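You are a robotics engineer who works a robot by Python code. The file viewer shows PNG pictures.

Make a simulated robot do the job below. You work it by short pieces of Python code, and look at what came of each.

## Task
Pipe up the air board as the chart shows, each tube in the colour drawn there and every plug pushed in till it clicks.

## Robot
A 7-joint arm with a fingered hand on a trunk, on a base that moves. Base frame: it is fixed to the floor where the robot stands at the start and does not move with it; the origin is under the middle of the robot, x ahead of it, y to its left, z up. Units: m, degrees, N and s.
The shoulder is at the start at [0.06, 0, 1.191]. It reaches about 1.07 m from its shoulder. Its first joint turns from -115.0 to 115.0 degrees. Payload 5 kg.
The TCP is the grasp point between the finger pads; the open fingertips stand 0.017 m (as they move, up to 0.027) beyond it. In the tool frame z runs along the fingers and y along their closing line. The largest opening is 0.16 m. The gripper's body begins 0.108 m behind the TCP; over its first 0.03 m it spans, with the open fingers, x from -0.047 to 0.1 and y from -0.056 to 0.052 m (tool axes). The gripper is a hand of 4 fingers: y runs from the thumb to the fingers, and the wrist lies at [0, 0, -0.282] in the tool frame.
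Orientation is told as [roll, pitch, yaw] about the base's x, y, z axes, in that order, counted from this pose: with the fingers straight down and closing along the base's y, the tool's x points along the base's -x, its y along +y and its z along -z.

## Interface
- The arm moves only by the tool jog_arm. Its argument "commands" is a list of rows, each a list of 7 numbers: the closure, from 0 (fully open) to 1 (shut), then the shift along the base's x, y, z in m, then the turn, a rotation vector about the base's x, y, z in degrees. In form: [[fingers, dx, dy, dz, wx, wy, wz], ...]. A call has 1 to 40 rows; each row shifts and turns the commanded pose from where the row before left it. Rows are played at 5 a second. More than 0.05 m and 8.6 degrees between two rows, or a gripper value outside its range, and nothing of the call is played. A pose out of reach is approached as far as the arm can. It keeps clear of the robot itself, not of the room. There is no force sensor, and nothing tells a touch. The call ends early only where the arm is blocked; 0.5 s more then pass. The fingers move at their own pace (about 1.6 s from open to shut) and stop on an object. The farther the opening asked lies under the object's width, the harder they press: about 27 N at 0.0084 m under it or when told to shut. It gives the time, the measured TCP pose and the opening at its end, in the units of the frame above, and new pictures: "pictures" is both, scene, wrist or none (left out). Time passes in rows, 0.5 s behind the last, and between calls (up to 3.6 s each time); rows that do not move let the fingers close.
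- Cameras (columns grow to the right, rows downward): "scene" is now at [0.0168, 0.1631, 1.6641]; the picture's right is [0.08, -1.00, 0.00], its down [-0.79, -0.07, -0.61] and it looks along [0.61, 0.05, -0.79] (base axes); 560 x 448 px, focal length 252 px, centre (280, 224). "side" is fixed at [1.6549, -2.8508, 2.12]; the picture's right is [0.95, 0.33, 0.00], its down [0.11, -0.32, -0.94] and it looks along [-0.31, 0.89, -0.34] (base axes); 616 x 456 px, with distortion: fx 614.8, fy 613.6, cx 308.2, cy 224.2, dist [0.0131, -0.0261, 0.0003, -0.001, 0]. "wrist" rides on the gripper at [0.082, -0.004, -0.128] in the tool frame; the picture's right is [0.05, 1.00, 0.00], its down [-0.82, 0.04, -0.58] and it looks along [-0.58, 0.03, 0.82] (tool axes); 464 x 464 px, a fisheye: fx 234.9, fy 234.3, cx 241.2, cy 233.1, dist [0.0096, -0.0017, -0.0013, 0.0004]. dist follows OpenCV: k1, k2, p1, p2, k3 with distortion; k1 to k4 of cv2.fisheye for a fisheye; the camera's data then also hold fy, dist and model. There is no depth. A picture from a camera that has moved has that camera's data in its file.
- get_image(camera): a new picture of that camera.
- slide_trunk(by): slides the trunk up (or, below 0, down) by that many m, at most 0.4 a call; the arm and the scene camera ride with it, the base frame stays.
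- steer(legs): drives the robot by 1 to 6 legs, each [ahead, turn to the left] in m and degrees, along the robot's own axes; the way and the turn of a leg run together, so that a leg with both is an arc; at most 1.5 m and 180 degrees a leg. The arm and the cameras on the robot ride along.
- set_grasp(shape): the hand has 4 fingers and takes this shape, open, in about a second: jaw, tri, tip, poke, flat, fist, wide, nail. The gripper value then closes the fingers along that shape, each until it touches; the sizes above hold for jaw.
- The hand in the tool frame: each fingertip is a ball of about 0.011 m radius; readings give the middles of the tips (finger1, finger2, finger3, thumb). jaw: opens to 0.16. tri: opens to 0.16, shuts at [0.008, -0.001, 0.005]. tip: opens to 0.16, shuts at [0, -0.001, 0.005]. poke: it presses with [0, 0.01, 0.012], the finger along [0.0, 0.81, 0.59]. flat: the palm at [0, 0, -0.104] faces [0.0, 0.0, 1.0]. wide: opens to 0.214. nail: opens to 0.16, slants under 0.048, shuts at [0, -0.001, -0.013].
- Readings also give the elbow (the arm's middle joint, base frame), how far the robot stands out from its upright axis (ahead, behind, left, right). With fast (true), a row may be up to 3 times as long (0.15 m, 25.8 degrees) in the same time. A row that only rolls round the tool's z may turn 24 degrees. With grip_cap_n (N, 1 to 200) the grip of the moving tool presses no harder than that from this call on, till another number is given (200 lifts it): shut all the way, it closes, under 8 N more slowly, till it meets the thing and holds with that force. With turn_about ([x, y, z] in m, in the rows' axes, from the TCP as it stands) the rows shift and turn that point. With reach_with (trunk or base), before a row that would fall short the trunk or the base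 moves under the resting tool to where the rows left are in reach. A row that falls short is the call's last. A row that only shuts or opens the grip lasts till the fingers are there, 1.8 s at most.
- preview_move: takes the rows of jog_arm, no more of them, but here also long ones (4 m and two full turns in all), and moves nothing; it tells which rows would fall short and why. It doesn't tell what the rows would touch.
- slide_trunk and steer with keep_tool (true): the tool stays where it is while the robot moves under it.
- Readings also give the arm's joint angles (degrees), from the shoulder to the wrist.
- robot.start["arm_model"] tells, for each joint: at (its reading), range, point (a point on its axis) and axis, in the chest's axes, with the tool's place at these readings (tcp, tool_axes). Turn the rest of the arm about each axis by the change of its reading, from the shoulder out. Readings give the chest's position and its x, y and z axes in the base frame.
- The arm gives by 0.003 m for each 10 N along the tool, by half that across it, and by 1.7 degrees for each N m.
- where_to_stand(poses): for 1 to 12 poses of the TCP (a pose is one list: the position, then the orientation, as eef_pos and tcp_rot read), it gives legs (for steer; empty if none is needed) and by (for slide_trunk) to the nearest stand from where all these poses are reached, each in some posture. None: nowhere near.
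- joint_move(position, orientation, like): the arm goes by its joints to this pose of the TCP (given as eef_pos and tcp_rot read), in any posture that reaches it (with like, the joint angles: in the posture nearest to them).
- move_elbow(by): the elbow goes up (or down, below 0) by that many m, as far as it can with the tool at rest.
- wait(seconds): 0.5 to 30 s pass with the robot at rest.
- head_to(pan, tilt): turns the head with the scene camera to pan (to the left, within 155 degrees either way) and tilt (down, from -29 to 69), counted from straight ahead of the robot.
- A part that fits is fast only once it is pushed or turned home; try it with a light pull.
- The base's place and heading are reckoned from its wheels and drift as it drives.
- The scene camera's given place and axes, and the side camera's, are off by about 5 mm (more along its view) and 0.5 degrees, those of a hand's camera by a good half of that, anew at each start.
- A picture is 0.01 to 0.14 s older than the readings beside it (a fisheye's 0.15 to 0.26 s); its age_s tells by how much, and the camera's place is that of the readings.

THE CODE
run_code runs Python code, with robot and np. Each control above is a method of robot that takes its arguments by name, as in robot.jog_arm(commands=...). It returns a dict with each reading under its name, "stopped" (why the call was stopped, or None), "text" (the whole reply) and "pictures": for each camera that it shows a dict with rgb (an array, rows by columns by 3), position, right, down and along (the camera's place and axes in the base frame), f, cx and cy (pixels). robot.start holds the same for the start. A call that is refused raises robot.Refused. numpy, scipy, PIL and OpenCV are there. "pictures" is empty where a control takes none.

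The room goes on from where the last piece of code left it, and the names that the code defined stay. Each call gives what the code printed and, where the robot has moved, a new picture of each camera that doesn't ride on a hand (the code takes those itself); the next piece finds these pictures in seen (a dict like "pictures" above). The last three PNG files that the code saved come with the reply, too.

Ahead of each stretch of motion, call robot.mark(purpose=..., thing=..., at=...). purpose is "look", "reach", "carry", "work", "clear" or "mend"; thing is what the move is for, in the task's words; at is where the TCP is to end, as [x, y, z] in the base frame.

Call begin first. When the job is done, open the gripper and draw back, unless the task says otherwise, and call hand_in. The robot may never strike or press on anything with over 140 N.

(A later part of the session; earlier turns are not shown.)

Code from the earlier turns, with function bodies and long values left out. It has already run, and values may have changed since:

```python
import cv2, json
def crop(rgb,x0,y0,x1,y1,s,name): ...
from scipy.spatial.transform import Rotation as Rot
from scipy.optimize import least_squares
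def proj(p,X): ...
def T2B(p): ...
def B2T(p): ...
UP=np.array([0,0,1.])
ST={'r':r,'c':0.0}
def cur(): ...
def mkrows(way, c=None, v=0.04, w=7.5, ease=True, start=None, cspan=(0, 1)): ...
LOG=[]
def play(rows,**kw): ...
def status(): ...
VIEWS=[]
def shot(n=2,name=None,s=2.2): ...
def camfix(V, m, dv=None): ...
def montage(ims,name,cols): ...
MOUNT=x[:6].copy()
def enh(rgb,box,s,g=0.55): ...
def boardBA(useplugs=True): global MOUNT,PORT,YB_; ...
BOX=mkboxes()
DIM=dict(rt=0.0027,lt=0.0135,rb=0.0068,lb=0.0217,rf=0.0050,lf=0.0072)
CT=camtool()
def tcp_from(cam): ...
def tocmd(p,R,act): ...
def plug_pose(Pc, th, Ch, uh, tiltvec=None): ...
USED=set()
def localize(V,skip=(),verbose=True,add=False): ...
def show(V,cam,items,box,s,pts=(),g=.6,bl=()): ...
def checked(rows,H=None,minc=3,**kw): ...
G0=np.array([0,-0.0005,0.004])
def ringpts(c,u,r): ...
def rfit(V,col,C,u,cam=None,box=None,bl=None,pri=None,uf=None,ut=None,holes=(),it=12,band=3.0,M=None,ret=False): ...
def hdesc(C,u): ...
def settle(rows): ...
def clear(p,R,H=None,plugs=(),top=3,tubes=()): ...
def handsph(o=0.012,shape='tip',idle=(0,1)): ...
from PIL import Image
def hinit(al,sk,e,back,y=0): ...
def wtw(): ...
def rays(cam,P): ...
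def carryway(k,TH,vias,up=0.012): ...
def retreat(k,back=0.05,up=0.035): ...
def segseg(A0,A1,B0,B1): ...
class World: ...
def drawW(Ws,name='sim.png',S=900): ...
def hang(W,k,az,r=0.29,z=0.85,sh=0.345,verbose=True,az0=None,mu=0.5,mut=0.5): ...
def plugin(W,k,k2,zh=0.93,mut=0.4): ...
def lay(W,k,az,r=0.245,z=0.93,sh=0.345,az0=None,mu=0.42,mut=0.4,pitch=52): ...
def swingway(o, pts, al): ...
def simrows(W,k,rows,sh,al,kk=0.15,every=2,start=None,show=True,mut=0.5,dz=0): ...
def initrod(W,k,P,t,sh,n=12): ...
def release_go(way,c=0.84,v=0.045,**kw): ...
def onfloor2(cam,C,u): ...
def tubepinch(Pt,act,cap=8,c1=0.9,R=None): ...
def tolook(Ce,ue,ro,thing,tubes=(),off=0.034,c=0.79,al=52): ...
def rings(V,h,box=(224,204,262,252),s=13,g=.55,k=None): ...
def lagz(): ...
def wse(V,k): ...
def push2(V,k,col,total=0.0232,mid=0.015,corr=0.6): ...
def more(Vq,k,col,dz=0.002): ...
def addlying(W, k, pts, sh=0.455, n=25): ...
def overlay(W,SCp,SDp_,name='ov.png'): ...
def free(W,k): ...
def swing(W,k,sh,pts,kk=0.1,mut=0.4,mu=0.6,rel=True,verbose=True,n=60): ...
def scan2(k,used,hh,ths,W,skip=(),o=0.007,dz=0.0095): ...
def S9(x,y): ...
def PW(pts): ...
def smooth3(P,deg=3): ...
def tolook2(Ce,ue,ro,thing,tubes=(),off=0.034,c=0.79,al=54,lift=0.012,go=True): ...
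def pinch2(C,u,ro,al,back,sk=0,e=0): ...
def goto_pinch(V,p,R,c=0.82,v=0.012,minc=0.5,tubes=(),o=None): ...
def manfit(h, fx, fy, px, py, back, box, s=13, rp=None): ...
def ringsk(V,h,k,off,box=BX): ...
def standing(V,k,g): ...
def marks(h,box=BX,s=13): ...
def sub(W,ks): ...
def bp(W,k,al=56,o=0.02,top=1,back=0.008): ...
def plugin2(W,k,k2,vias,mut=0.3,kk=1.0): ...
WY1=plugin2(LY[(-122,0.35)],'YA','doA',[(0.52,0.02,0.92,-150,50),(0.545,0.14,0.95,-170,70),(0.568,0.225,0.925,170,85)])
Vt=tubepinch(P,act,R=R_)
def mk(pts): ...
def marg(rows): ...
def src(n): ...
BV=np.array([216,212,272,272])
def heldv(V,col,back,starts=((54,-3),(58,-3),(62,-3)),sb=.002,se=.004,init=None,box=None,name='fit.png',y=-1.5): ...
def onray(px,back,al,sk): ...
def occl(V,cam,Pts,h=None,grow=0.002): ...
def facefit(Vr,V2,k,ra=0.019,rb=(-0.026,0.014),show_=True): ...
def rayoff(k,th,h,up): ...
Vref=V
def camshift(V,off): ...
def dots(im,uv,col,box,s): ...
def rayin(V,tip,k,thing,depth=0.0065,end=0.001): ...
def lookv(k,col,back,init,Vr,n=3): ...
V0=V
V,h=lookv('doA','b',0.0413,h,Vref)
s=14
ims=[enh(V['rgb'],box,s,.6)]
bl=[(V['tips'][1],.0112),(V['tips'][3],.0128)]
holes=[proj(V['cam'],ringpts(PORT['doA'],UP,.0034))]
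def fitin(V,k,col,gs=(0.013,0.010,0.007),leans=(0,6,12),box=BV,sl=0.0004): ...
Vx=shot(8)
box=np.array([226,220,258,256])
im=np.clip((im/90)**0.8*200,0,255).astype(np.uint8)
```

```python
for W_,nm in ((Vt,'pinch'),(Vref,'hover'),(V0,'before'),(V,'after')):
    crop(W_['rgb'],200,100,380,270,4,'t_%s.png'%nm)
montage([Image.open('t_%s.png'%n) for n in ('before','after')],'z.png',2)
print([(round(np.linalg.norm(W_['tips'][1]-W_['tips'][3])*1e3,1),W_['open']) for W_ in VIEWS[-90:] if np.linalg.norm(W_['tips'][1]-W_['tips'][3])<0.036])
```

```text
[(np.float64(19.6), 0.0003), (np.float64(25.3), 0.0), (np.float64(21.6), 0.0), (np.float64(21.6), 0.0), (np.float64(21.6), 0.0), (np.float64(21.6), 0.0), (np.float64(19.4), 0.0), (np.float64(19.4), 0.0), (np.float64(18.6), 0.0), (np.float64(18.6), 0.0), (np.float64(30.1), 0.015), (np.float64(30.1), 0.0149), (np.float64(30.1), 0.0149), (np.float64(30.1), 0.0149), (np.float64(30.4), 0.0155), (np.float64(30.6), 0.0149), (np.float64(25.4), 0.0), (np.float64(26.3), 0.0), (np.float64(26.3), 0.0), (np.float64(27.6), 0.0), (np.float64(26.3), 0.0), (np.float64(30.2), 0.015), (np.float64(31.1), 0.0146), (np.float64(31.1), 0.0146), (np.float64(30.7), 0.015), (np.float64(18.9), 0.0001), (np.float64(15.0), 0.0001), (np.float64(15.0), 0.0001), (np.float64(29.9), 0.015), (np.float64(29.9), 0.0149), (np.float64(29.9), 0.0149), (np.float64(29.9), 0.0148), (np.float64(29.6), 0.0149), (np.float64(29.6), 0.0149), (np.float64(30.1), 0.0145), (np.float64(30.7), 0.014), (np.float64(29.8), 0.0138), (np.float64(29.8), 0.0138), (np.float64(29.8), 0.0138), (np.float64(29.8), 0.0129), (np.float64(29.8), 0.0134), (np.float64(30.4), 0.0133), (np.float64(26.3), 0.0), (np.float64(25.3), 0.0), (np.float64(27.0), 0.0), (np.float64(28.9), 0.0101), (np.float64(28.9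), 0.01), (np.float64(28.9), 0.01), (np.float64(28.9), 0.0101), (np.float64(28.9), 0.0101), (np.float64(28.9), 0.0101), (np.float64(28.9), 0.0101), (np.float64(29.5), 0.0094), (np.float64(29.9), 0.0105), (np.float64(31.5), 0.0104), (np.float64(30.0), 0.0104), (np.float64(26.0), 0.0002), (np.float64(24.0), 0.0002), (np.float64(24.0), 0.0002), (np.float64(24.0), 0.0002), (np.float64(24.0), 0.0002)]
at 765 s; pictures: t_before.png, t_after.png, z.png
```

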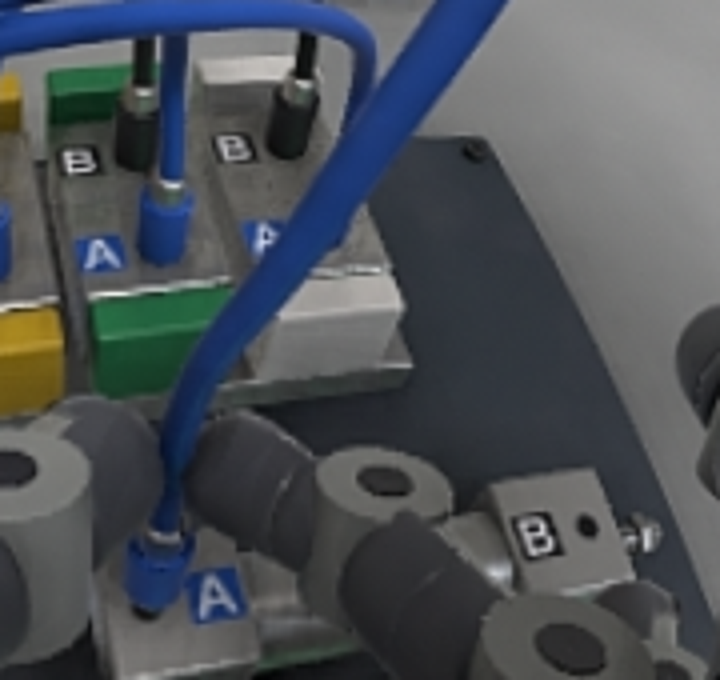

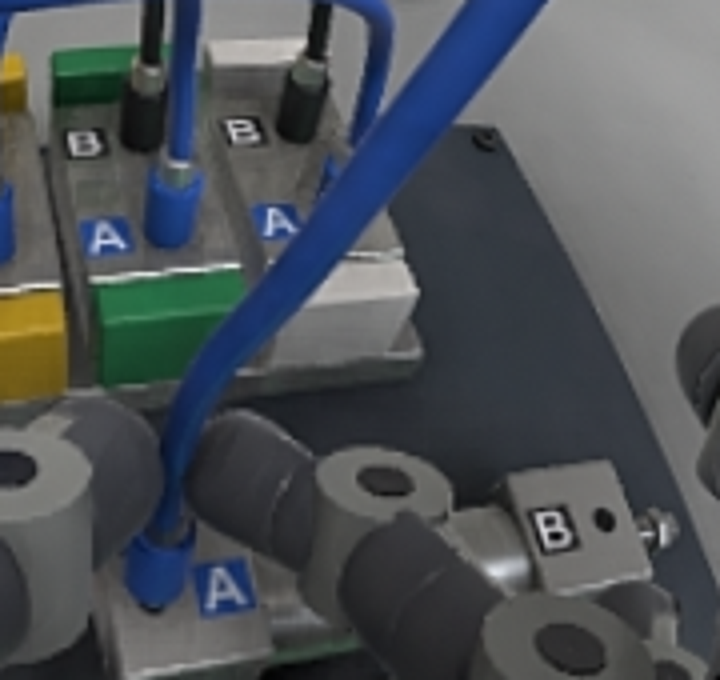

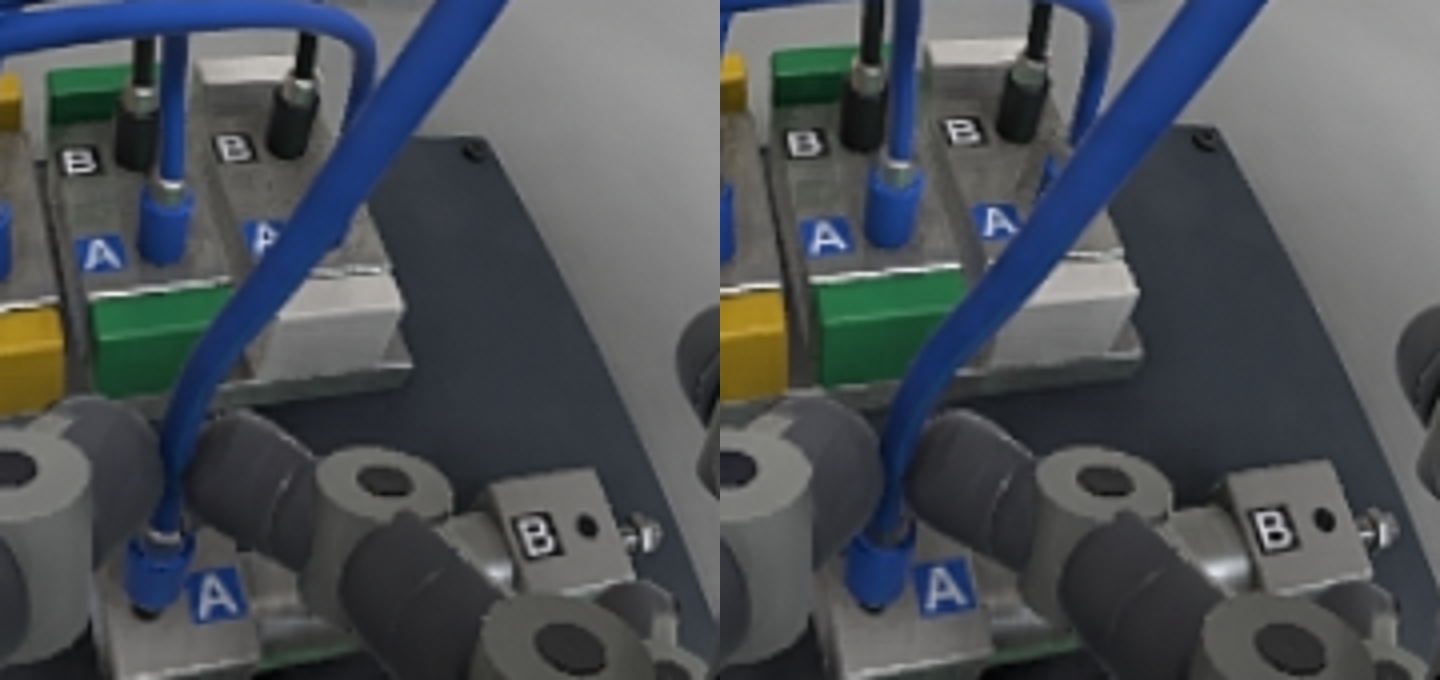

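```python
def pads(): t=np.array(ST['r']['fingertips']); return np.round(np.linalg.norm(t[1]-t[3])*1e3,1),t[[1,3]].tolist()
def lookin(k,col,Vr,g,leans=(0,7),box=BV,n=3):
    robot.get_image(camera='wrist'); V=shot(n,'w.png'); localize(V,skip=(k,)); V['h']=standing(V,k,g); camshift(V,facefit(Vr,V,k,show_=False)); hs=standing(V,k,g)
    V['fit']=rfit(V,col,*hs,box=box,bl=[(V['tips'][1],.0112),(V['tips'][3],.0128)],it=0,band=4.5); print('upright:',hdesc(*hs)); V['fit']=fitin(V,k,col,gs=(g,),leans=leans,box=box); V['h']=(V['fit']['C'],V['fit']['u'])
    print(pads(),'vis-cmd',np.round(B2T(tcp_from(V['cam'])[0]-ST['cmd'][0])*1e3,1),'enc-cmd',np.round(B2T(cur()[0]-ST['cmd'][0])*1e3,1)); return V
V1=V
robot.mark(purpose='work',thing='blue plug into door A',at=[float(x) for x in cur()[0]-UP*0.011])
play([[1,0,0,0,0,0,0],[1,0,0,-0.002,0,0,0]],grip_cap_n=2); status(); V=lookin('doA','b',Vref,0.0095,box=np.array([216,204,272,264]))
```

```text
t 765.8 tcp [0.4279 0.444  0.9097] T [0.5674 0.2415 0.9097] rot [4.7, 59.3, -165.6] open 0.0002 | meas-cmd mm [2.9 0.6 2.7] deg [ 0.33  0.04 -0.04] q [-13.5, 93.0, 41.6, 117.0, 90.0, -135.3, 119.7]
loc {'doB': [0.0, 0.0]} dv [-0.79 -0.39 -0.27  0.08 -0.02 -0.04]
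face shift (a,b) mm [ 0.2  -0.66] gain 0.87 rms 1.72 n 4294
upright: alpha 59.3 skew -2.3 e 2.2 back 39.6 y 1.0 tip [-53.9  -2.   38.5]
start g 9.5 ln 0 -> gap 11.8 lean(a,b) [ 2.6 -0.3] alpha 56.8 skew -2.5 e -0.4 back 37.4 y 1.1 tip [-51.9  -2.2  37.5] cost 525
start g 9.5 ln 7 -> gap 6.5 lean(a,b) [-7.2  1.3] alpha 66.7 skew -2.0 e 10.1 back 41.9 y 0.7 tip [-56.9  -2.1  39.4] cost 372
(np.float64(26.1), [[-0.0002, 0.0126, 0.0067], [-0.0002, -0.0135, 0.0059]]) vis-cmd [2.  0.4 2.5] enc-cmd [ 2.9 -0.6  2.7]
at 766 s; pictures: scene, side, w.png, fit.png
```

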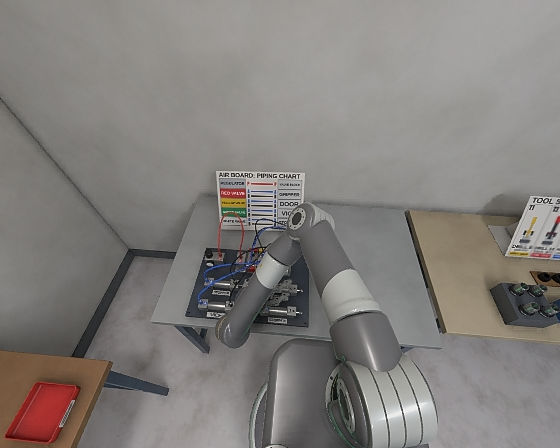

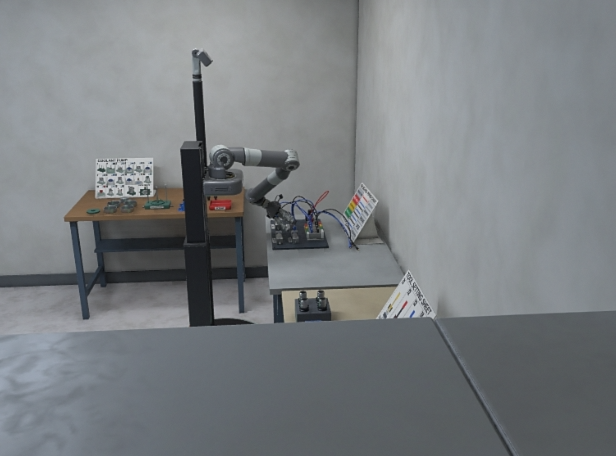

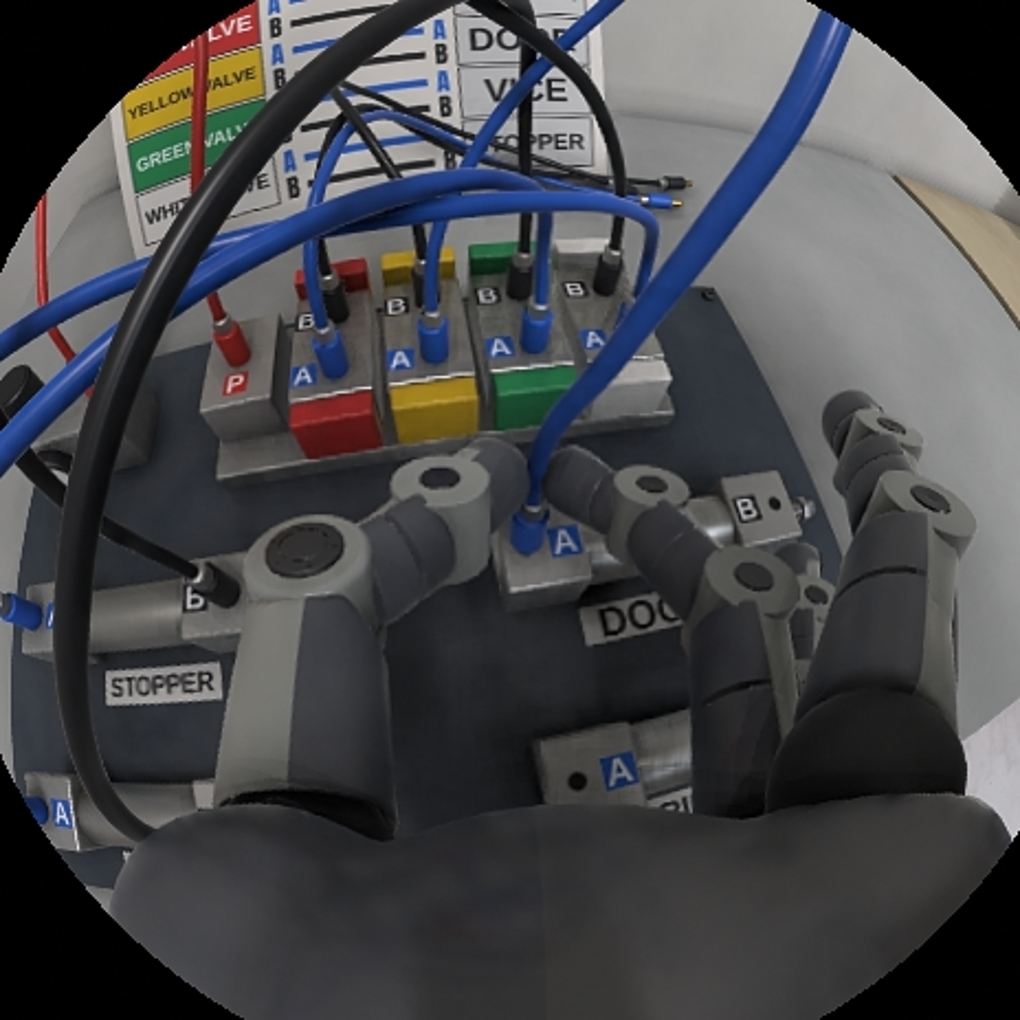

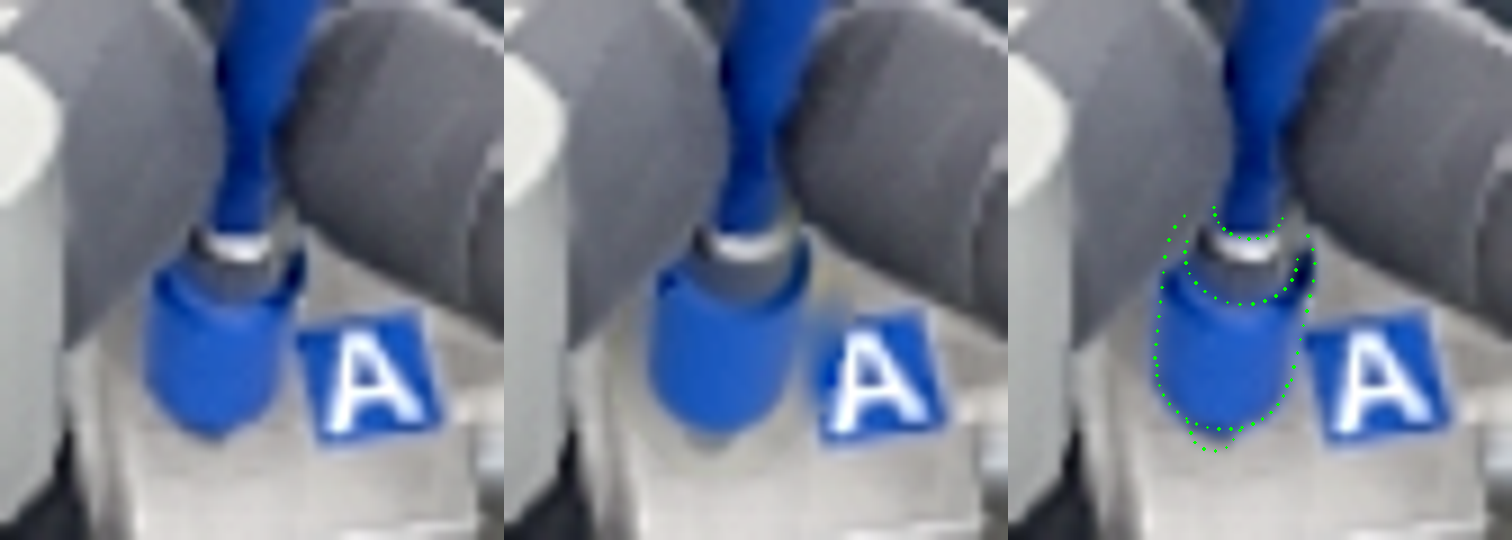

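```python
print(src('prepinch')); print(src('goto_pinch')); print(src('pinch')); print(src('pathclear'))
TB=WY1.tubes(skip=('YA',))
for al in (48,52):
  for sk in (-3,0,3):
    for th in (-18,-14,-10):
        hb=hinit(al,sk,0.5,8.5); p1,R1=plug_pose(PORT['doA']+UP*(0.006+DIM['lb']/2),th,*hb); p2=p1-UP*0.0085
        print(al,sk,th,clear(p1,R1,handsph(0.02),plugs=USED,top=1,tubes=TB),clear(p2,R1,handsph(0.007),plugs=USED,top=3,tubes=TB))
```

```text
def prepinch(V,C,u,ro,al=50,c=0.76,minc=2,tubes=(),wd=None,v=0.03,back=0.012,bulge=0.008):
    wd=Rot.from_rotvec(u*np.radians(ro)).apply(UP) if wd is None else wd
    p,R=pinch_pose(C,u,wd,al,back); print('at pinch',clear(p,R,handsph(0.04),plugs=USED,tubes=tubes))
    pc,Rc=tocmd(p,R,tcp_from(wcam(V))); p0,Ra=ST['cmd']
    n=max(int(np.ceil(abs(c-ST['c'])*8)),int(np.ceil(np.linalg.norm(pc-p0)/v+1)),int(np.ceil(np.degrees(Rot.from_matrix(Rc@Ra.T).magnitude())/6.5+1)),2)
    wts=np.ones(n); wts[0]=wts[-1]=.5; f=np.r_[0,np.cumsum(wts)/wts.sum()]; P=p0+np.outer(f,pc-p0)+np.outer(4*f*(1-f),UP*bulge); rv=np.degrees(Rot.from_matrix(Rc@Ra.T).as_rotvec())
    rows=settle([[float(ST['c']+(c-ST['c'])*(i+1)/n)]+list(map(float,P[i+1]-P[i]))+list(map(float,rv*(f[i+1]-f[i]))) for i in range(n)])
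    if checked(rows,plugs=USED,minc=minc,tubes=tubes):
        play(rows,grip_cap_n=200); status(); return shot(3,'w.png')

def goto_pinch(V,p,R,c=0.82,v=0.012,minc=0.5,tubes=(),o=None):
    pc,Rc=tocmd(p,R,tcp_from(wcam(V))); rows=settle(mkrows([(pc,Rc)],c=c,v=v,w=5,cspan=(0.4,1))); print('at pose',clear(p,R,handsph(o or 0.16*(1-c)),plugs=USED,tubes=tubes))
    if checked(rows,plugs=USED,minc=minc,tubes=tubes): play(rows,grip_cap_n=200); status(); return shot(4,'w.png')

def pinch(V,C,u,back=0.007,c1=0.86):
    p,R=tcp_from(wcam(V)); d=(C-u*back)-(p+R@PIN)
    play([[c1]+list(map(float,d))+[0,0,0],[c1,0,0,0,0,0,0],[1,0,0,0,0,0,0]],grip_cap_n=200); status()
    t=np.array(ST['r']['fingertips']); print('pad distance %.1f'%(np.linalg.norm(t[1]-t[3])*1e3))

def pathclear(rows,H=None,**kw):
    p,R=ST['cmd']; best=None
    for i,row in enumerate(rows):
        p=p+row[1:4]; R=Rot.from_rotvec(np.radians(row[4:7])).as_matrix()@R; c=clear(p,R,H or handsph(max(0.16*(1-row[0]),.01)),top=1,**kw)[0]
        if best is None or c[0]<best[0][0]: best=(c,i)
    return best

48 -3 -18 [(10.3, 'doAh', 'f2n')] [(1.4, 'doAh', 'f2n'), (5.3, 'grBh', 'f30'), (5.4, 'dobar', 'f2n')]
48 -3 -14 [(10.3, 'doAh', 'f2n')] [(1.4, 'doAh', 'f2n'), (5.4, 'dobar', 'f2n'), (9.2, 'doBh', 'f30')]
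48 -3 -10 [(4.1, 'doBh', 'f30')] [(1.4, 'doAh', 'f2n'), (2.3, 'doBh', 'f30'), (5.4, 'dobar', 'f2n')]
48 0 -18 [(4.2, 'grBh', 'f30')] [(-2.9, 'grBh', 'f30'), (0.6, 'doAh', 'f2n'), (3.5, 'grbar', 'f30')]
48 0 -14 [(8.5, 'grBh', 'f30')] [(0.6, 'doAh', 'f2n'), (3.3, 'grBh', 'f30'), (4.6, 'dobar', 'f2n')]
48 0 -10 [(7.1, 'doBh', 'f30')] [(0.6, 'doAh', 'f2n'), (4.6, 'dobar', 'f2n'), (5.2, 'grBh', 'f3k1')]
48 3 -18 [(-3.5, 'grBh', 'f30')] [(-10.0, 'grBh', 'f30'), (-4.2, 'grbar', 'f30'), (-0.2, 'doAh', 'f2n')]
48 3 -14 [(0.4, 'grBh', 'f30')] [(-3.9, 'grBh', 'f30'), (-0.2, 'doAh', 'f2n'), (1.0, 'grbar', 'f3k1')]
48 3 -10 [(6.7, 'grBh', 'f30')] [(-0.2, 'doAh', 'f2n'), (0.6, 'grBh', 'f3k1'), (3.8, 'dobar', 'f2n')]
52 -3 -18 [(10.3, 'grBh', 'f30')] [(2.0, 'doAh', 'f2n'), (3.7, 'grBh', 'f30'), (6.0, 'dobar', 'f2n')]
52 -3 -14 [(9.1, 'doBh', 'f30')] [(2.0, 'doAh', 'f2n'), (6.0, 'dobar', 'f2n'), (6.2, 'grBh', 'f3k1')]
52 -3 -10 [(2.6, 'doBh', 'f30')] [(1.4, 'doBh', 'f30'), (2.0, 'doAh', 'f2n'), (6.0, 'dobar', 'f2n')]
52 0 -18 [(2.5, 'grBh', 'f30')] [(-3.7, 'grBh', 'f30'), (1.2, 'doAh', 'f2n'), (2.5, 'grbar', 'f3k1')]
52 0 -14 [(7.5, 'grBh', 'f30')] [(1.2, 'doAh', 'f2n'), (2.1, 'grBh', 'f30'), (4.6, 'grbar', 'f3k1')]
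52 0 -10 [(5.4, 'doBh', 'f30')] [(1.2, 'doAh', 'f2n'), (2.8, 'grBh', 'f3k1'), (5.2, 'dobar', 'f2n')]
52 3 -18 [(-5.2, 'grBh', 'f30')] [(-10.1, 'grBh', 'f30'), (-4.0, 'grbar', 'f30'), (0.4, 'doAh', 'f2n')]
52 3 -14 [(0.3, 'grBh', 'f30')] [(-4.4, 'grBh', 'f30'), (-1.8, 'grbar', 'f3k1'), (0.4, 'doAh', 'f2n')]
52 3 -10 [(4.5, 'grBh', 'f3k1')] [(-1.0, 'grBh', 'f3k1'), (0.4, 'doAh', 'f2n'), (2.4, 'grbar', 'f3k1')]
at 766 s; pictures: none, as the robot has not moved
```

```python
def regrip(V,k,th,g,al=51,sk=-3,back=8.5,e=0.5,c=0.86,pre=0.002,thing=''):
    hb=hinit(al,sk,e,back); p,R=plug_pose(PORT[k]+UP*(g+DIM['lb']/2),th,*hb); act=tcp_from(V['cam']); pc,Rc=tocmd(p,R,act); pc=pc+UP*((act[0]-ST['cmd'][0])[2]-0.0005)
    if pre: play([[1,0,0,-pre,0,0,0]])
    rows=[[0.9,0,0,0,0,0,0]]; c0=ST['c']; ST['c']=0.9; rows+=settle(mkrows([(pc,Rc)],c=c,v=0.013,w=4,cspan=(0,.3))); ST['c']=c0
    if checked(rows,plugs=USED,minc=2,H=handsph(0.022)):
        robot.mark(purpose='reach',thing=thing,at=[float(x) for x in p]); play(rows,grip_cap_n=200); status()
regrip(V,'doA',-14,0.0055,thing='blue plug in door A')
V=lookin('doA','b',Vref,0.0055,leans=(-4,0,4),box=np.array([214,192,274,256]))
```

```text
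rows 6 clear ((10.0, 'doAh', 'f2n'), 4) every row is in reach
t 768.8 tcp [0.4294 0.4428 0.8757] T [0.5683 0.2398 0.8757] rot [5.3, 51.1, -164.3] open 0.0222 | meas-cmd mm [2.2 0.1 1.4] deg [ 0.15 -0.19  0.1 ] q [-6.5, 96.9, 44.2, 115.8, 79.0, -124.7, 104.8]
loc {'doB': [0.0, 0.0]} dv [-0.67 -0.88  0.2   0.06 -0.07 -0.04]
face shift (a,b) mm [ 0.38 -0.46] gain 0.86 rms 1.91 n 3272
upright: alpha 51.2 skew -3.4 e 0.7 back 9.5 y -0.4 tip [-25.8  -2.9  25.7]
start g 5.5 ln -4 -> gap 8.5 lean(a,b) [ 4.5 -2.3] alpha 46.3 skew -2.0 e -1.8 back 6.5 y 0.3 tip [-23.5  -1.3  24. ] cost 1410
start g 5.5 ln 0 -> gap 3.3 lean(a,b) [1.  3.8] alpha 50.9 skew -7.3 e 0.6 back 11.7 y 1.5 tip [-27.5  -3.6  27.1] cost 846
start g 5.5 ln 4 -> gap 3.1 lean(a,b) [1.  3.8] alpha 51.0 skew -7.3 e 0.6 back 11.9 y 1.5 tip [-27.7  -3.6  27.2] cost 846
(np.float64(44.5), [[0.0009, 0.0208, 0.0062], [0.0012, -0.0236, 0.004]]) vis-cmd [1.7 0.1 1.5] enc-cmd [ 2.  -0.8  1.4]
at 769 s; pictures: scene, side, w.png, fit.png
```

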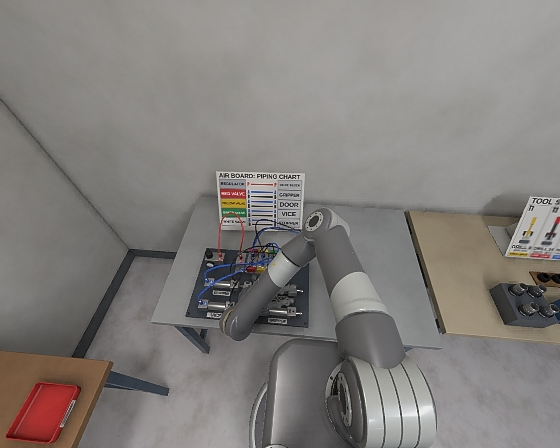

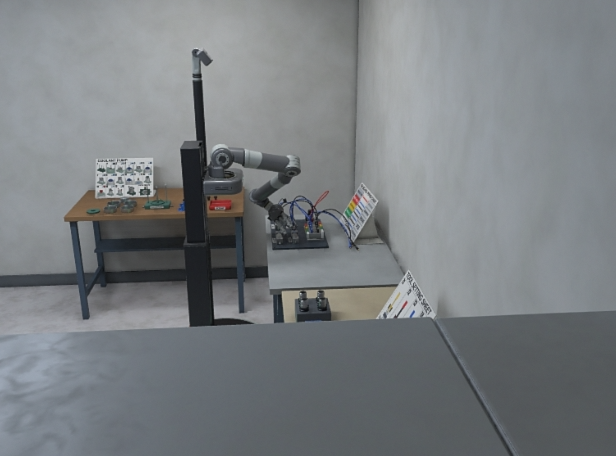

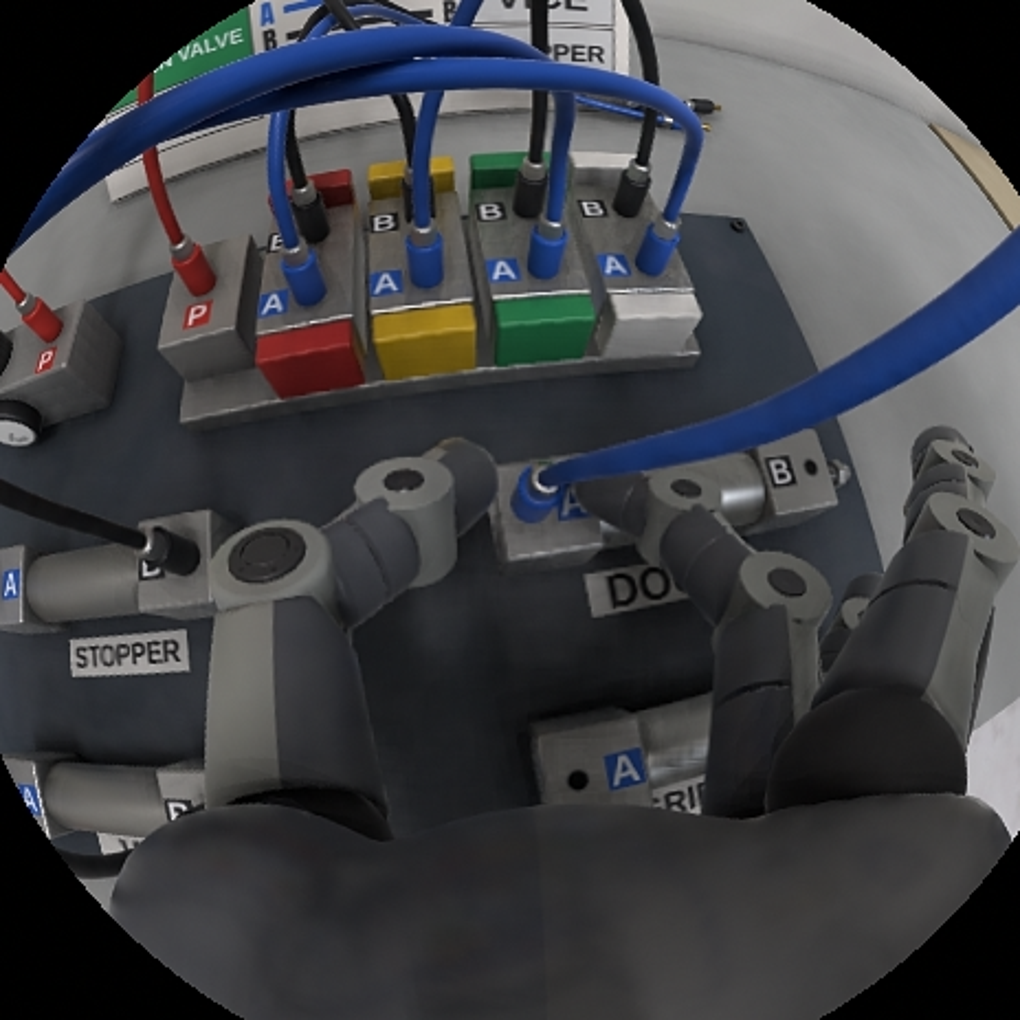

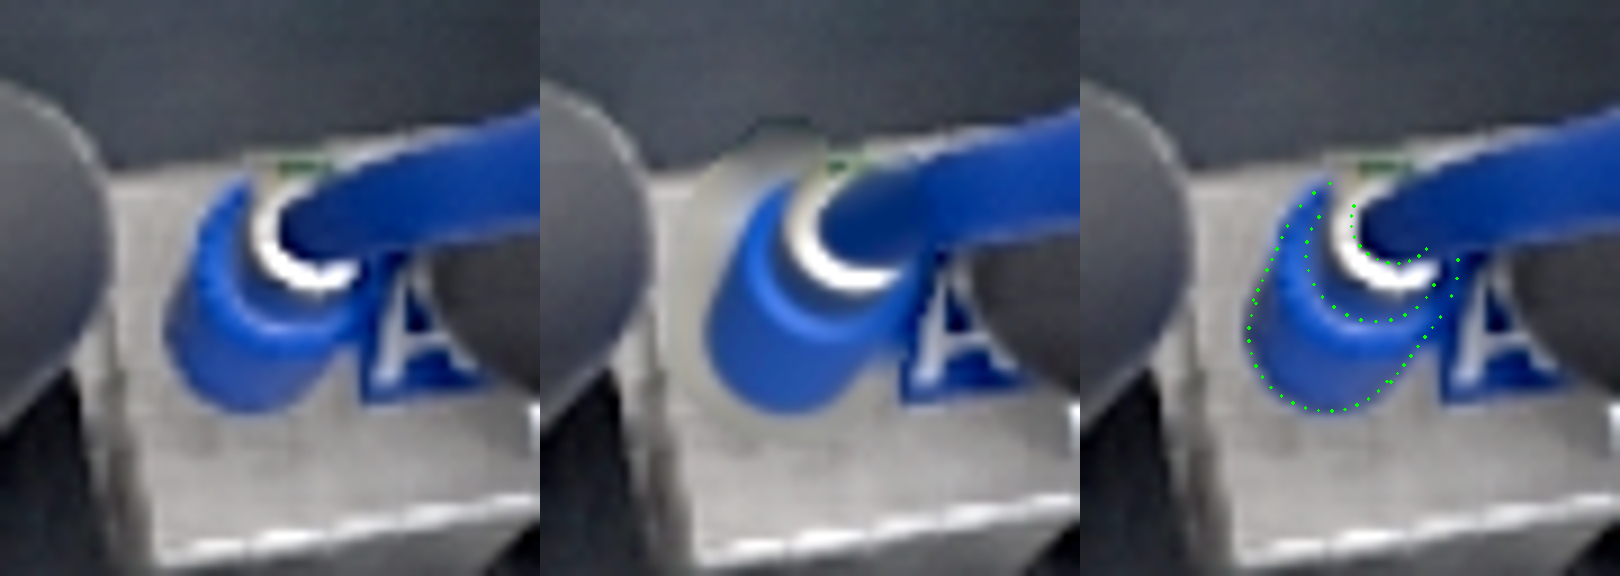

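```python
Vs=V; p_,R_=tcp_from(V['cam']); C_=PORT['doA']+UP*(0.0042+DIM['lb']/2); d=(C_+UP*0.0083)-(p_+R_@G0); w_=-R_[:,2]*[1,1,0]; w_/=np.linalg.norm(w_); d=d+w_*0.0003; print(np.round(B2T(d)*1e3,1))
play([[0.88]+list(map(float,d))+[0,0,0],[0.88,0,0,0,0,0,0],[1,0,0,0,0,0,0]],grip_cap_n=200); status()
V=lookin('doA','b',Vref,0.0042,leans=(-3,0,3),box=np.array([214,192,274,256]))
```

```text
[ 0.5  0.3 -2.5]
t 770.8 tcp [0.4313 0.4434 0.8724] T [0.5703 0.2396 0.8724] rot [5.2, 51.1, -164.2] open 0.011 | meas-cmd mm [3.7 0.2 0.6] deg [ 0.21 -0.17  0.28] q [-6.5, 97.0, 44.1, 115.4, 78.5, -124.2, 104.5]
loc {} dv [0. 0. 0. 0. 0. 0.]
face shift (a,b) mm [0.31 1.52] gain 0.54 rms 2.25 n 2466
upright: alpha 51.3 skew -3.4 e -1.1 back 7.7 y -2.7 tip [-25.5  -5.1  23. ]
start g 4.2 ln -3 -> gap 14.2 lean(a,b) [ 6.1 -0.6] alpha 45.2 skew -3.9 e -3.4 back -2.6 y -2.4 tip [-17.7  -4.4  16.8] cost 957
start g 4.2 ln 0 -> gap 5.2 lean(a,b) [ 3.3 -3.3] alpha 47.5 skew -0.7 e -2.5 back 6.4 y -3.9 tip [-24.3  -4.8  22.9] cost 885
start g 4.2 ln 3 -> gap 10.1 lean(a,b) [ 1.8 -1.3] alpha 49.3 skew -2.5 e -1.4 back 1.7 y -3.6 tip [-20.5  -5.2  19.8] cost 1021
(np.float64(29.6), [[-0.0003, 0.0159, 0.0051], [0.0005, -0.0137, 0.0036]]) vis-cmd [ 2.5 -2.9  0.8] enc-cmd [ 3.5 -1.3  0.6]
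at 771 s; pictures: scene, side, w.png, fit.png
```

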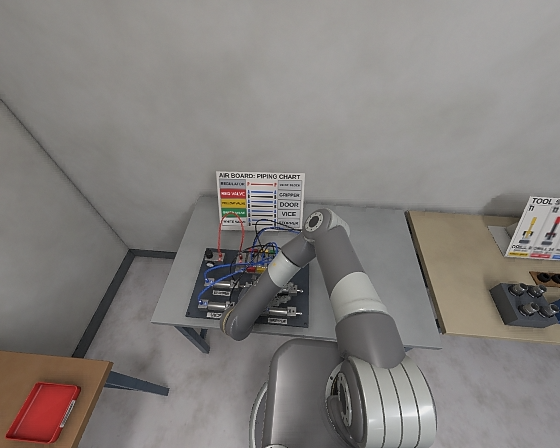

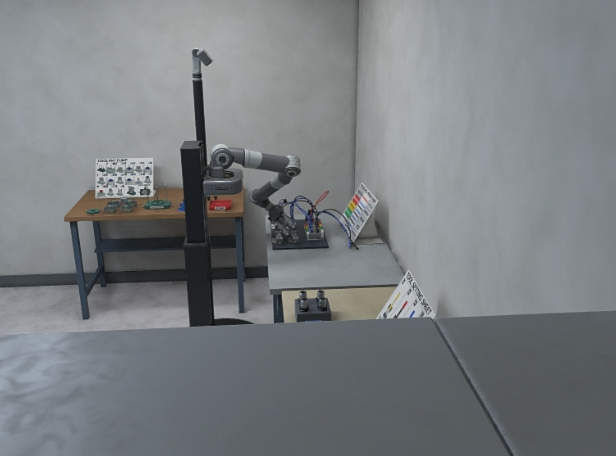

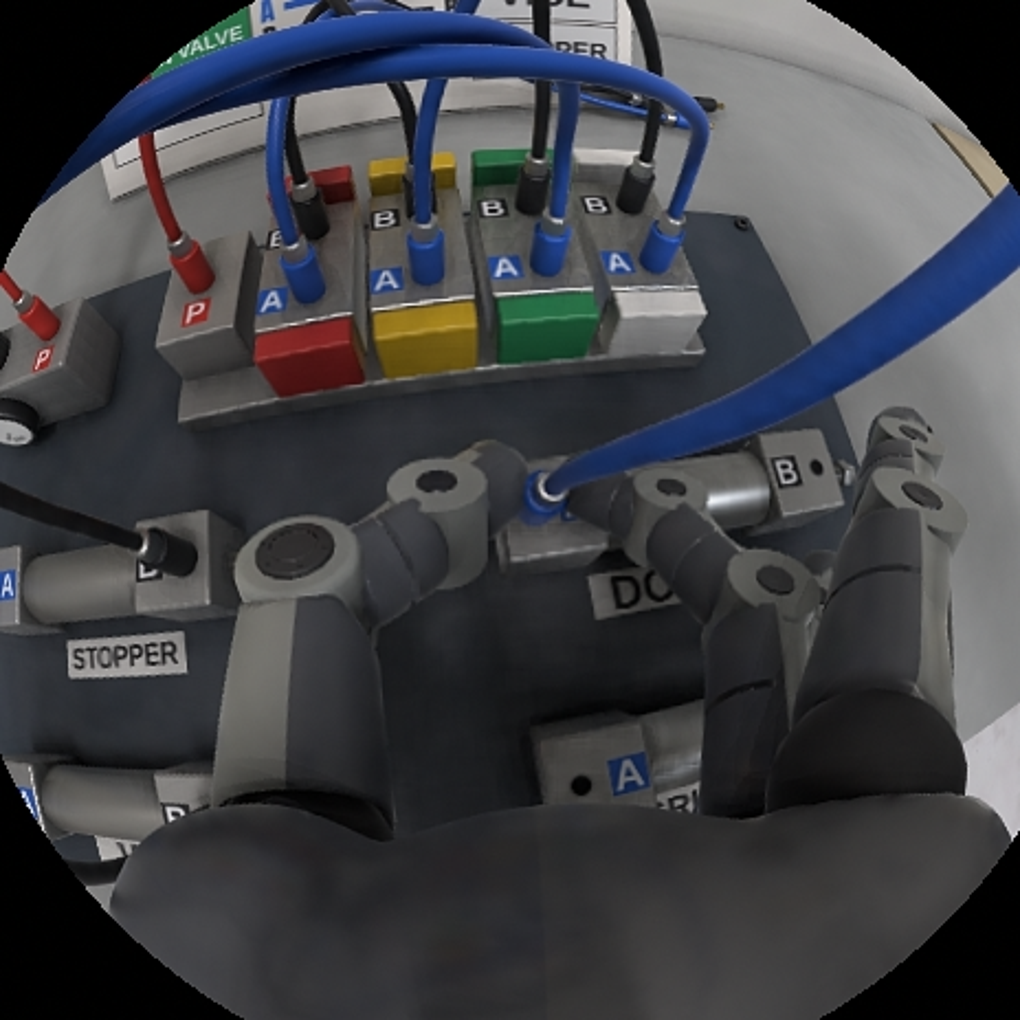

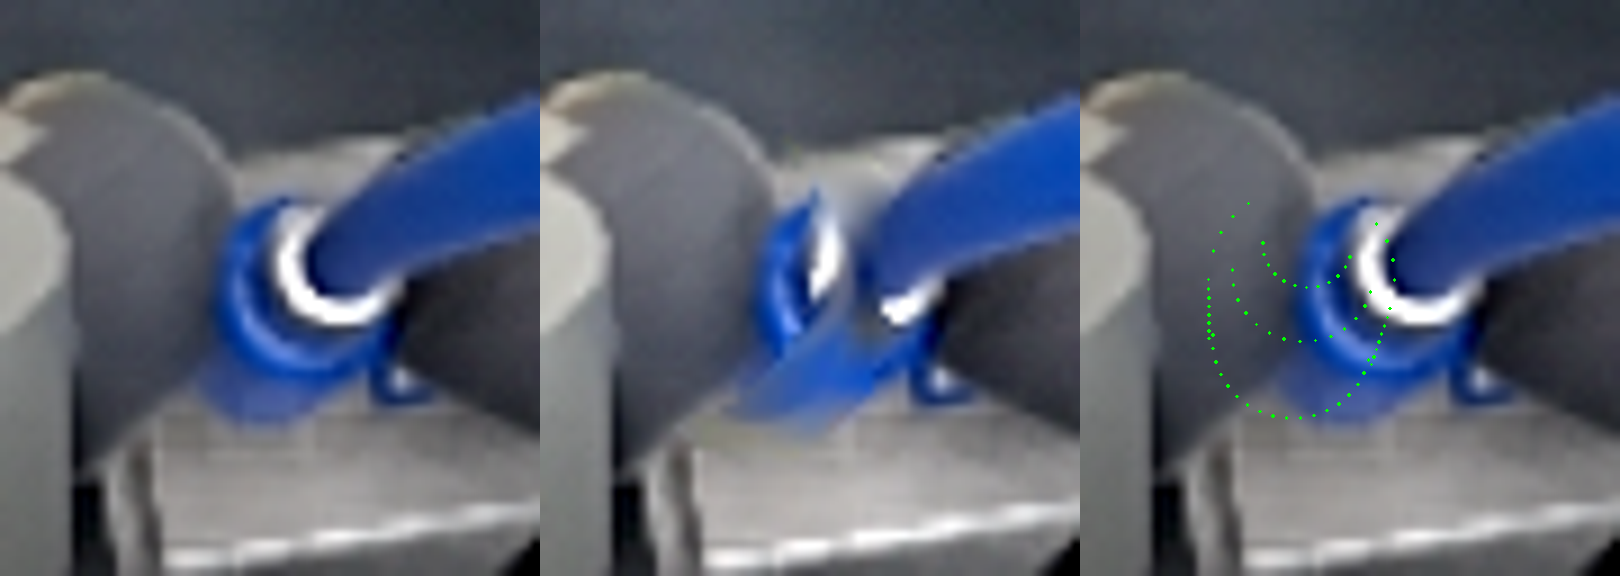

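```python
def reloc(Vr,V2,verbose=True):
    # track corners on the fixed board from a localized view; depth from the box model
    g0=cv2.cvtColor(Vr['rgb'],cv2.COLOR_RGB2GRAY); g1=cv2.cvtColor(V2['rgb'],cv2.COLOR_RGB2GRAY); c0=Vr['cam']; c1=camfix(V2,MOUNT)
    pts=cv2.goodFeaturesToTrack(g0,300,0.01,4)[:,0]; r=rays(c0,pts); o=B2T(c0['position']); d=B2T(r); best=np.full(len(pts),np.inf); top=np.zeros(len(pts),bool)
    for k_,(a0,a1,b0,b1,z) in BOX.items():
        lo=np.array([a0,b0,0.79]); hi=np.array([a1,b1,z]); t1=(lo-o)/d; t2=(hi-o)/d; tn=np.minimum(t1,t2).max(1); tf=np.maximum(t1,t2).min(1); ok=(tn<tf)&(tn>0)&(tn<best); best[ok]=tn[ok]
    ok=np.isfinite(best)&(best<0.42); P=c0['position']+r[ok]*best[ok,None]; pts=pts[ok]; ok=~(occl(Vr,c0,P,grow=.004)|occl(V2,c1,P,grow=.004))&(pts[:,1]<358); P=P[ok]; pts=pts[ok]
    q0=proj(c1,P).astype(np.float32); q,st,er=cv2.calcOpticalFlowPyrLK(g0,g1,pts.astype(np.float32),q0.copy(),winSize=(11,11),maxLevel=1,flags=cv2.OPTFLOW_USE_INITIAL_FLOW); ok=(st[:,0]>0)&(np.linalg.norm(q-q0,axis=1)<6); P=P[ok]; q=q[ok]
    def res(y): e=((proj(camfix(V2,MOUNT,y),P)-q)/.25).ravel(); return np.r_[e/(1+(e/1.5)**2)**.4,y/[1.5,1.5,1.5,.3,.3,.3]]
    s=least_squares(res,np.zeros(6),loss='linear'); s=least_squares(res,s.x); V2['cam']=camfix(V2,MOUNT,s.x); e=np.linalg.norm(proj(V2['cam'],P)-q,axis=1)
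    if verbose: print('reloc n',len(P),'inliers',(e<.6).sum(),'median %.2f'%np.median(e),'dv',np.round(s.x,2))
reloc(Vs,V); print('vis move',np.round(B2T(tcp_from(V['cam'])[0]-tcp_from(Vs['cam'])[0])*1e3,1),'enc move',np.round(B2T(V['eef'][0]-Vs['eef'][0])*1e3,1))
bx=np.array([214,192,274,256]); print('upright',hdesc(*standing(V,'doA',0.004)))
def fitin2(V,k,col,starts,box,sl=0.0004):
    p_,R_=tcp_from(V['cam']); Pt=(PORT[k]-p_)@R_; n_=UP@R_; bl=[(V['tips'][1],.0102),(V['tips'][3],.0108)]
    pri=lambda c,v:list((c+v*((Pt-c)@n_)/(v@n_)-Pt)/sl); out=[]; M=None
    for g,la,lb in starts:
        u=T2B(np.array([np.radians(la),np.radians(lb),-1]))@R_; u/=np.linalg.norm(u); C=Pt-u*(g+DIM['lb']/2)
        if M is None: M=rfit(V,col,C,u,box=box,bl=bl,it=0,band=4)['M']
        f=rfit(V,col,C,u,box=box,bl=bl,pri=pri,M=M); f=rfit(V,col,f['C'],f['u'],uf=f['uf'],ut=f['ut'],box=box,bl=bl,pri=pri,M=M); f['g']=(Pt-f['C'])@f['u']-DIM['lb']/2; out.append(f)
        print('gap %.1f lean(a,b) %s'%(f['g']*1e3,np.round(np.degrees(B2T(R_@f['u'])[:2]),1)),hdesc(f['C'],f['u']),'cost %.0f'%f['cost'])
    f=min(out,key=lambda f:f['cost']); V['fit']=f; V['h']=(f['C'],f['u']); montage([enh(V['rgb'],box,9,.6),enh(f['img'],box,9,.6),show(V,CT,[V['h']],box,9)],'fit.png',3); return f
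f=fitin2(V,'doA','b',[(0.004,4,6),(0.006,2,4),(0.003,5,8)],bx)
```

```text
reloc n 135 inliers 131 median 0.10 dv [-0.43  1.27  0.27  0.2   0.05 -0.11]
vis move [ 1.2  0.4 -3. ] enc move [ 2.  -0.2 -3.3]
upright alpha 51.1 skew -3.3 e -0.4 back 7.9 y 0.3 tip [-25.3  -2.1  23.9]
gap 12.0 lean(a,b) [7.3 0.3] alpha 43.9 skew -5.0 e -3.1 back -0.3 y 2.2 tip [-19.   -0.4  19.2] cost 699
gap 13.8 lean(a,b) [7.3 2. ] alpha 44.3 skew -6.7 e -2.5 back -2.1 y 2.9 tip [-17.5  -0.2  18.3] cost 899
gap 12.6 lean(a,b) [7.5 2.6] alpha 44.2 skew -7.3 e -2.3 back -1.0 y 3.0 tip [-18.1  -0.5  19.3] cost 896
at 771 s; pictures: fit.png
```

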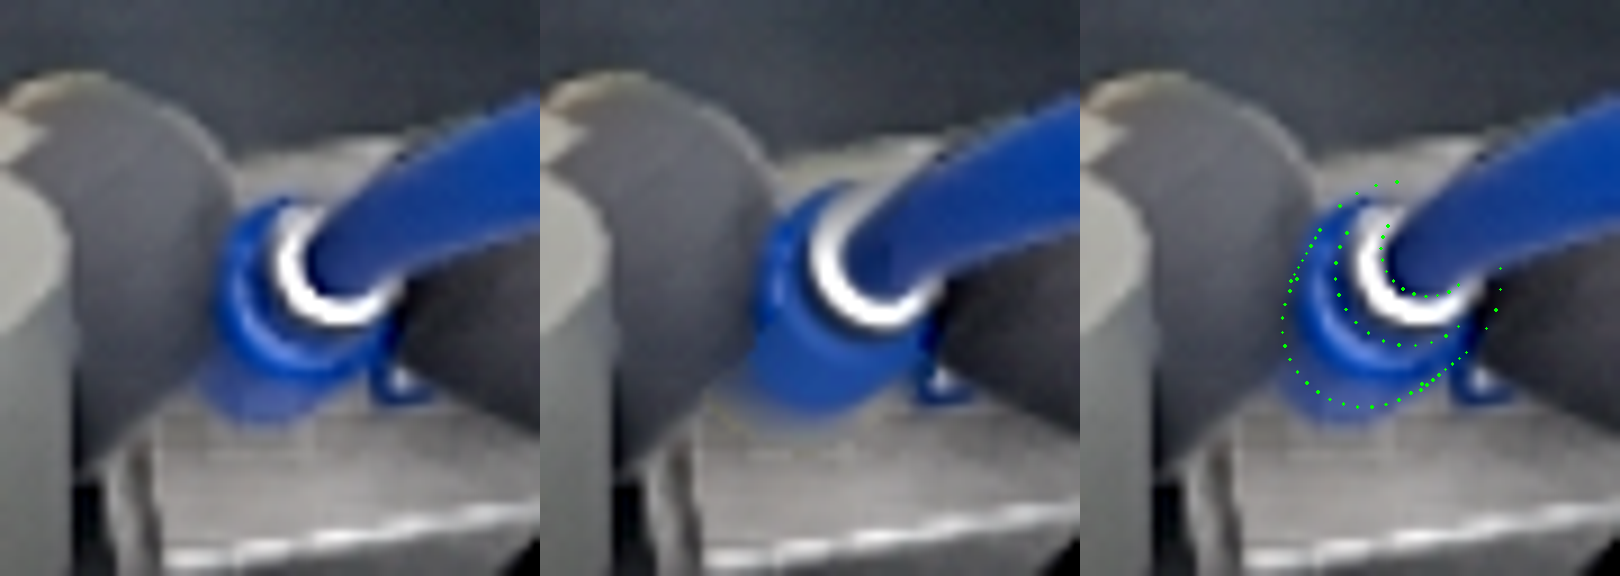

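```python
def inport(V,k,g,la,lb):
    p_,R_=tcp_from(V['cam']); u=T2B(np.array([np.radians(la),np.radians(lb),-1]))@R_; u/=np.linalg.norm(u); return (PORT[k]-p_)@R_-u*(g+DIM['lb']/2),u
m0=marks(Vs['h'],bx,9); print(m0)
for g,la,lb in [(0.003,1,4),(0.003,3,6),(0.003,4,7),(0.005,4,6),(0.002,4,7)]:
    hs=inport(V,'doA',g,la,lb); print(g,la,lb,marks(hs,bx,9)-m0,hdesc(*hs))
bz=np.array([226,206,264,244]); montage([enh(Vs['rgb'],bz,14,.6),show(Vs,CT,[Vs['h']],bz,14),enh(V['rgb'],bz,14,.6),show(V,CT,[inport(V,'doA',0.003,3.5,7)],bz,14)],'z.png',2)
```

```text
[313. 290. 244. 417.]
0.003 1 4 [13.  3.  9.  4.] alpha 50.9 skew -7.4 e -0.5 back 8.9 y 1.9 tip [-26.1  -2.9  24.6]
0.003 3 6 [32. 18. 11.  6.] alpha 49.4 skew -9.8 e -1.1 back 8.7 y 2.8 tip [-25.8  -3.3  24.7]
0.003 4 7 [40. 25. 11.  6.] alpha 48.6 skew -10.9 e -1.4 back 8.7 y 3.2 tip [-25.7  -3.5  24.8]
0.005 4 6 [40. 19. 16.  2.] alpha 48.4 skew -9.9 e -1.5 back 6.7 y 2.8 tip [-24.2  -3.   23.6]
0.002 4 7 [37. 28.  9.  9.] alpha 48.6 skew -10.9 e -1.4 back 9.7 y 3.2 tip [-26.4  -3.7  25.5]
at 771 s; pictures: z.png
```

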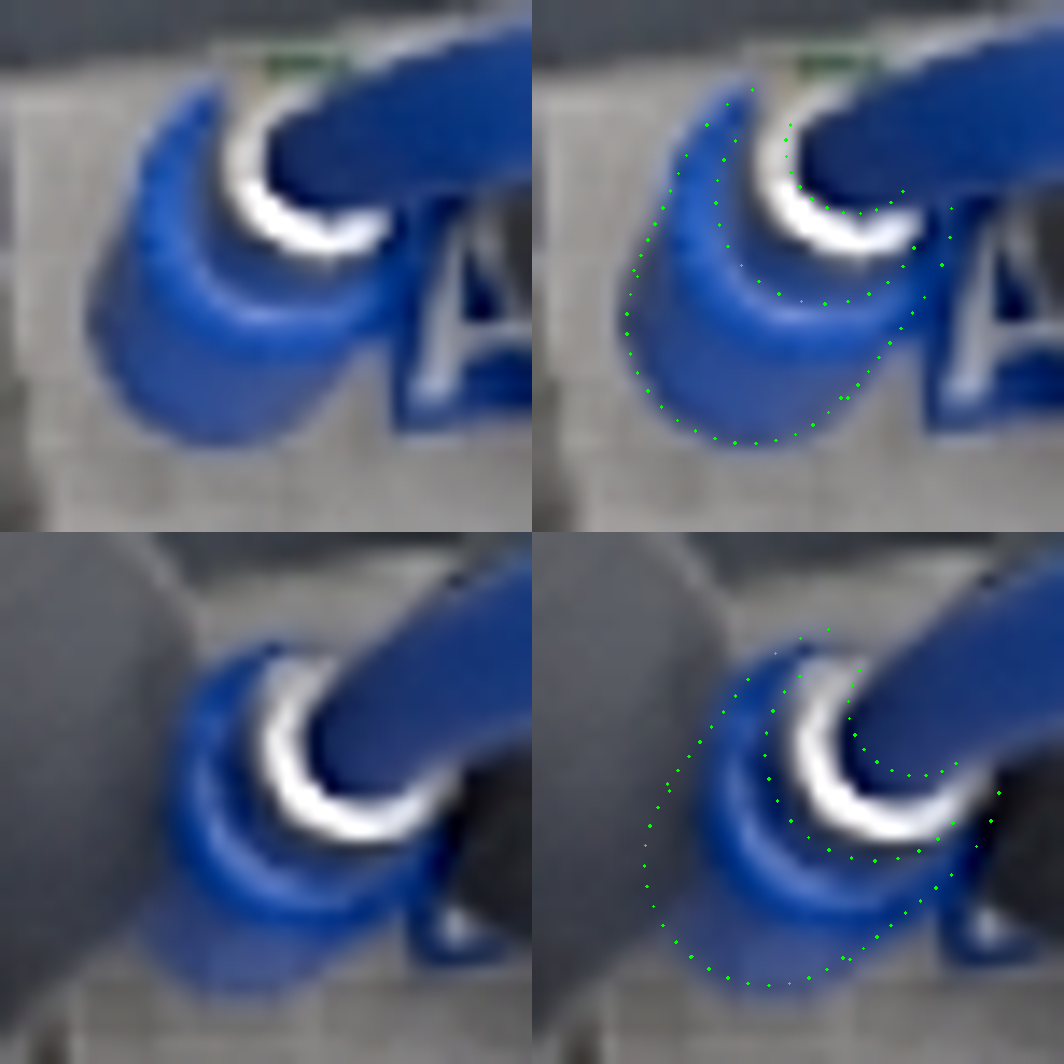

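```python
V2=V; ST['l0']=0.0005
robot.mark(purpose='work',thing='blue plug into door A',at=[float(x) for x in cur()[0]-UP*0.005])
d0=T2B(np.array([0.0003,0.0009,0])); play([[1]+list(map(float,d0*(i==0)-UP*0.0026))+[0,0,0] for i in range(4)]); status(); print('lag %.1f'%lagz(),pads(),wtw())
robot.get_image(camera='wrist'); Vp=shot(3,'w.png'); reloc(V2,Vp); print('vis move',np.round(B2T(tcp_from(Vp['cam'])[0]-tcp_from(V2['cam'])[0])*1e3,1),clear(*tcp_from(Vp['cam']),handsph(0.007),plugs=USED,top=3)); print(hdesc(*standing(Vp,'doA',0)))
montage([enh(V2['rgb'],bz,14,.6),enh(Vp['rgb'],bz,14,.6),show(Vp,CT,[standing(Vp,'doA',0)],bz,14)],'z.png',3)
```

```text
t 772.1 tcp [0.4319 0.4448 0.8702] T [0.5714 0.2407 0.8702] rot [5.3, 51.6, -164.0] open 0.0118 | meas-cmd mm [4.4 0.6 8.8] deg [ 0.29 -0.67  0.4 ] q [-7.0, 97.4, 43.7, 114.6, 78.0, -124.1, 104.5]
lag 8.3 (np.float64(29.1), [[-0.0003, 0.0159, 0.0051], [-0.0002, -0.0131, 0.003]]) [-0.18  0.7   0.4 ]
reloc n 147 inliers 133 median 0.21 dv [-0.85 -0.47  0.21  0.19  0.03 -0.08]
vis move [ 1.3  1.2 -3.1] [(4.9, 'doAh', 'f2n'), (5.9, 'doBh', 'f30'), (8.9, 'dobar', 'f2n')]
alpha 51.5 skew -3.3 e -1.4 back 8.8 y 1.7 tip [-26.9  -0.7  23.6]
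at 772 s; pictures: scene, side, w.png, z.png
```

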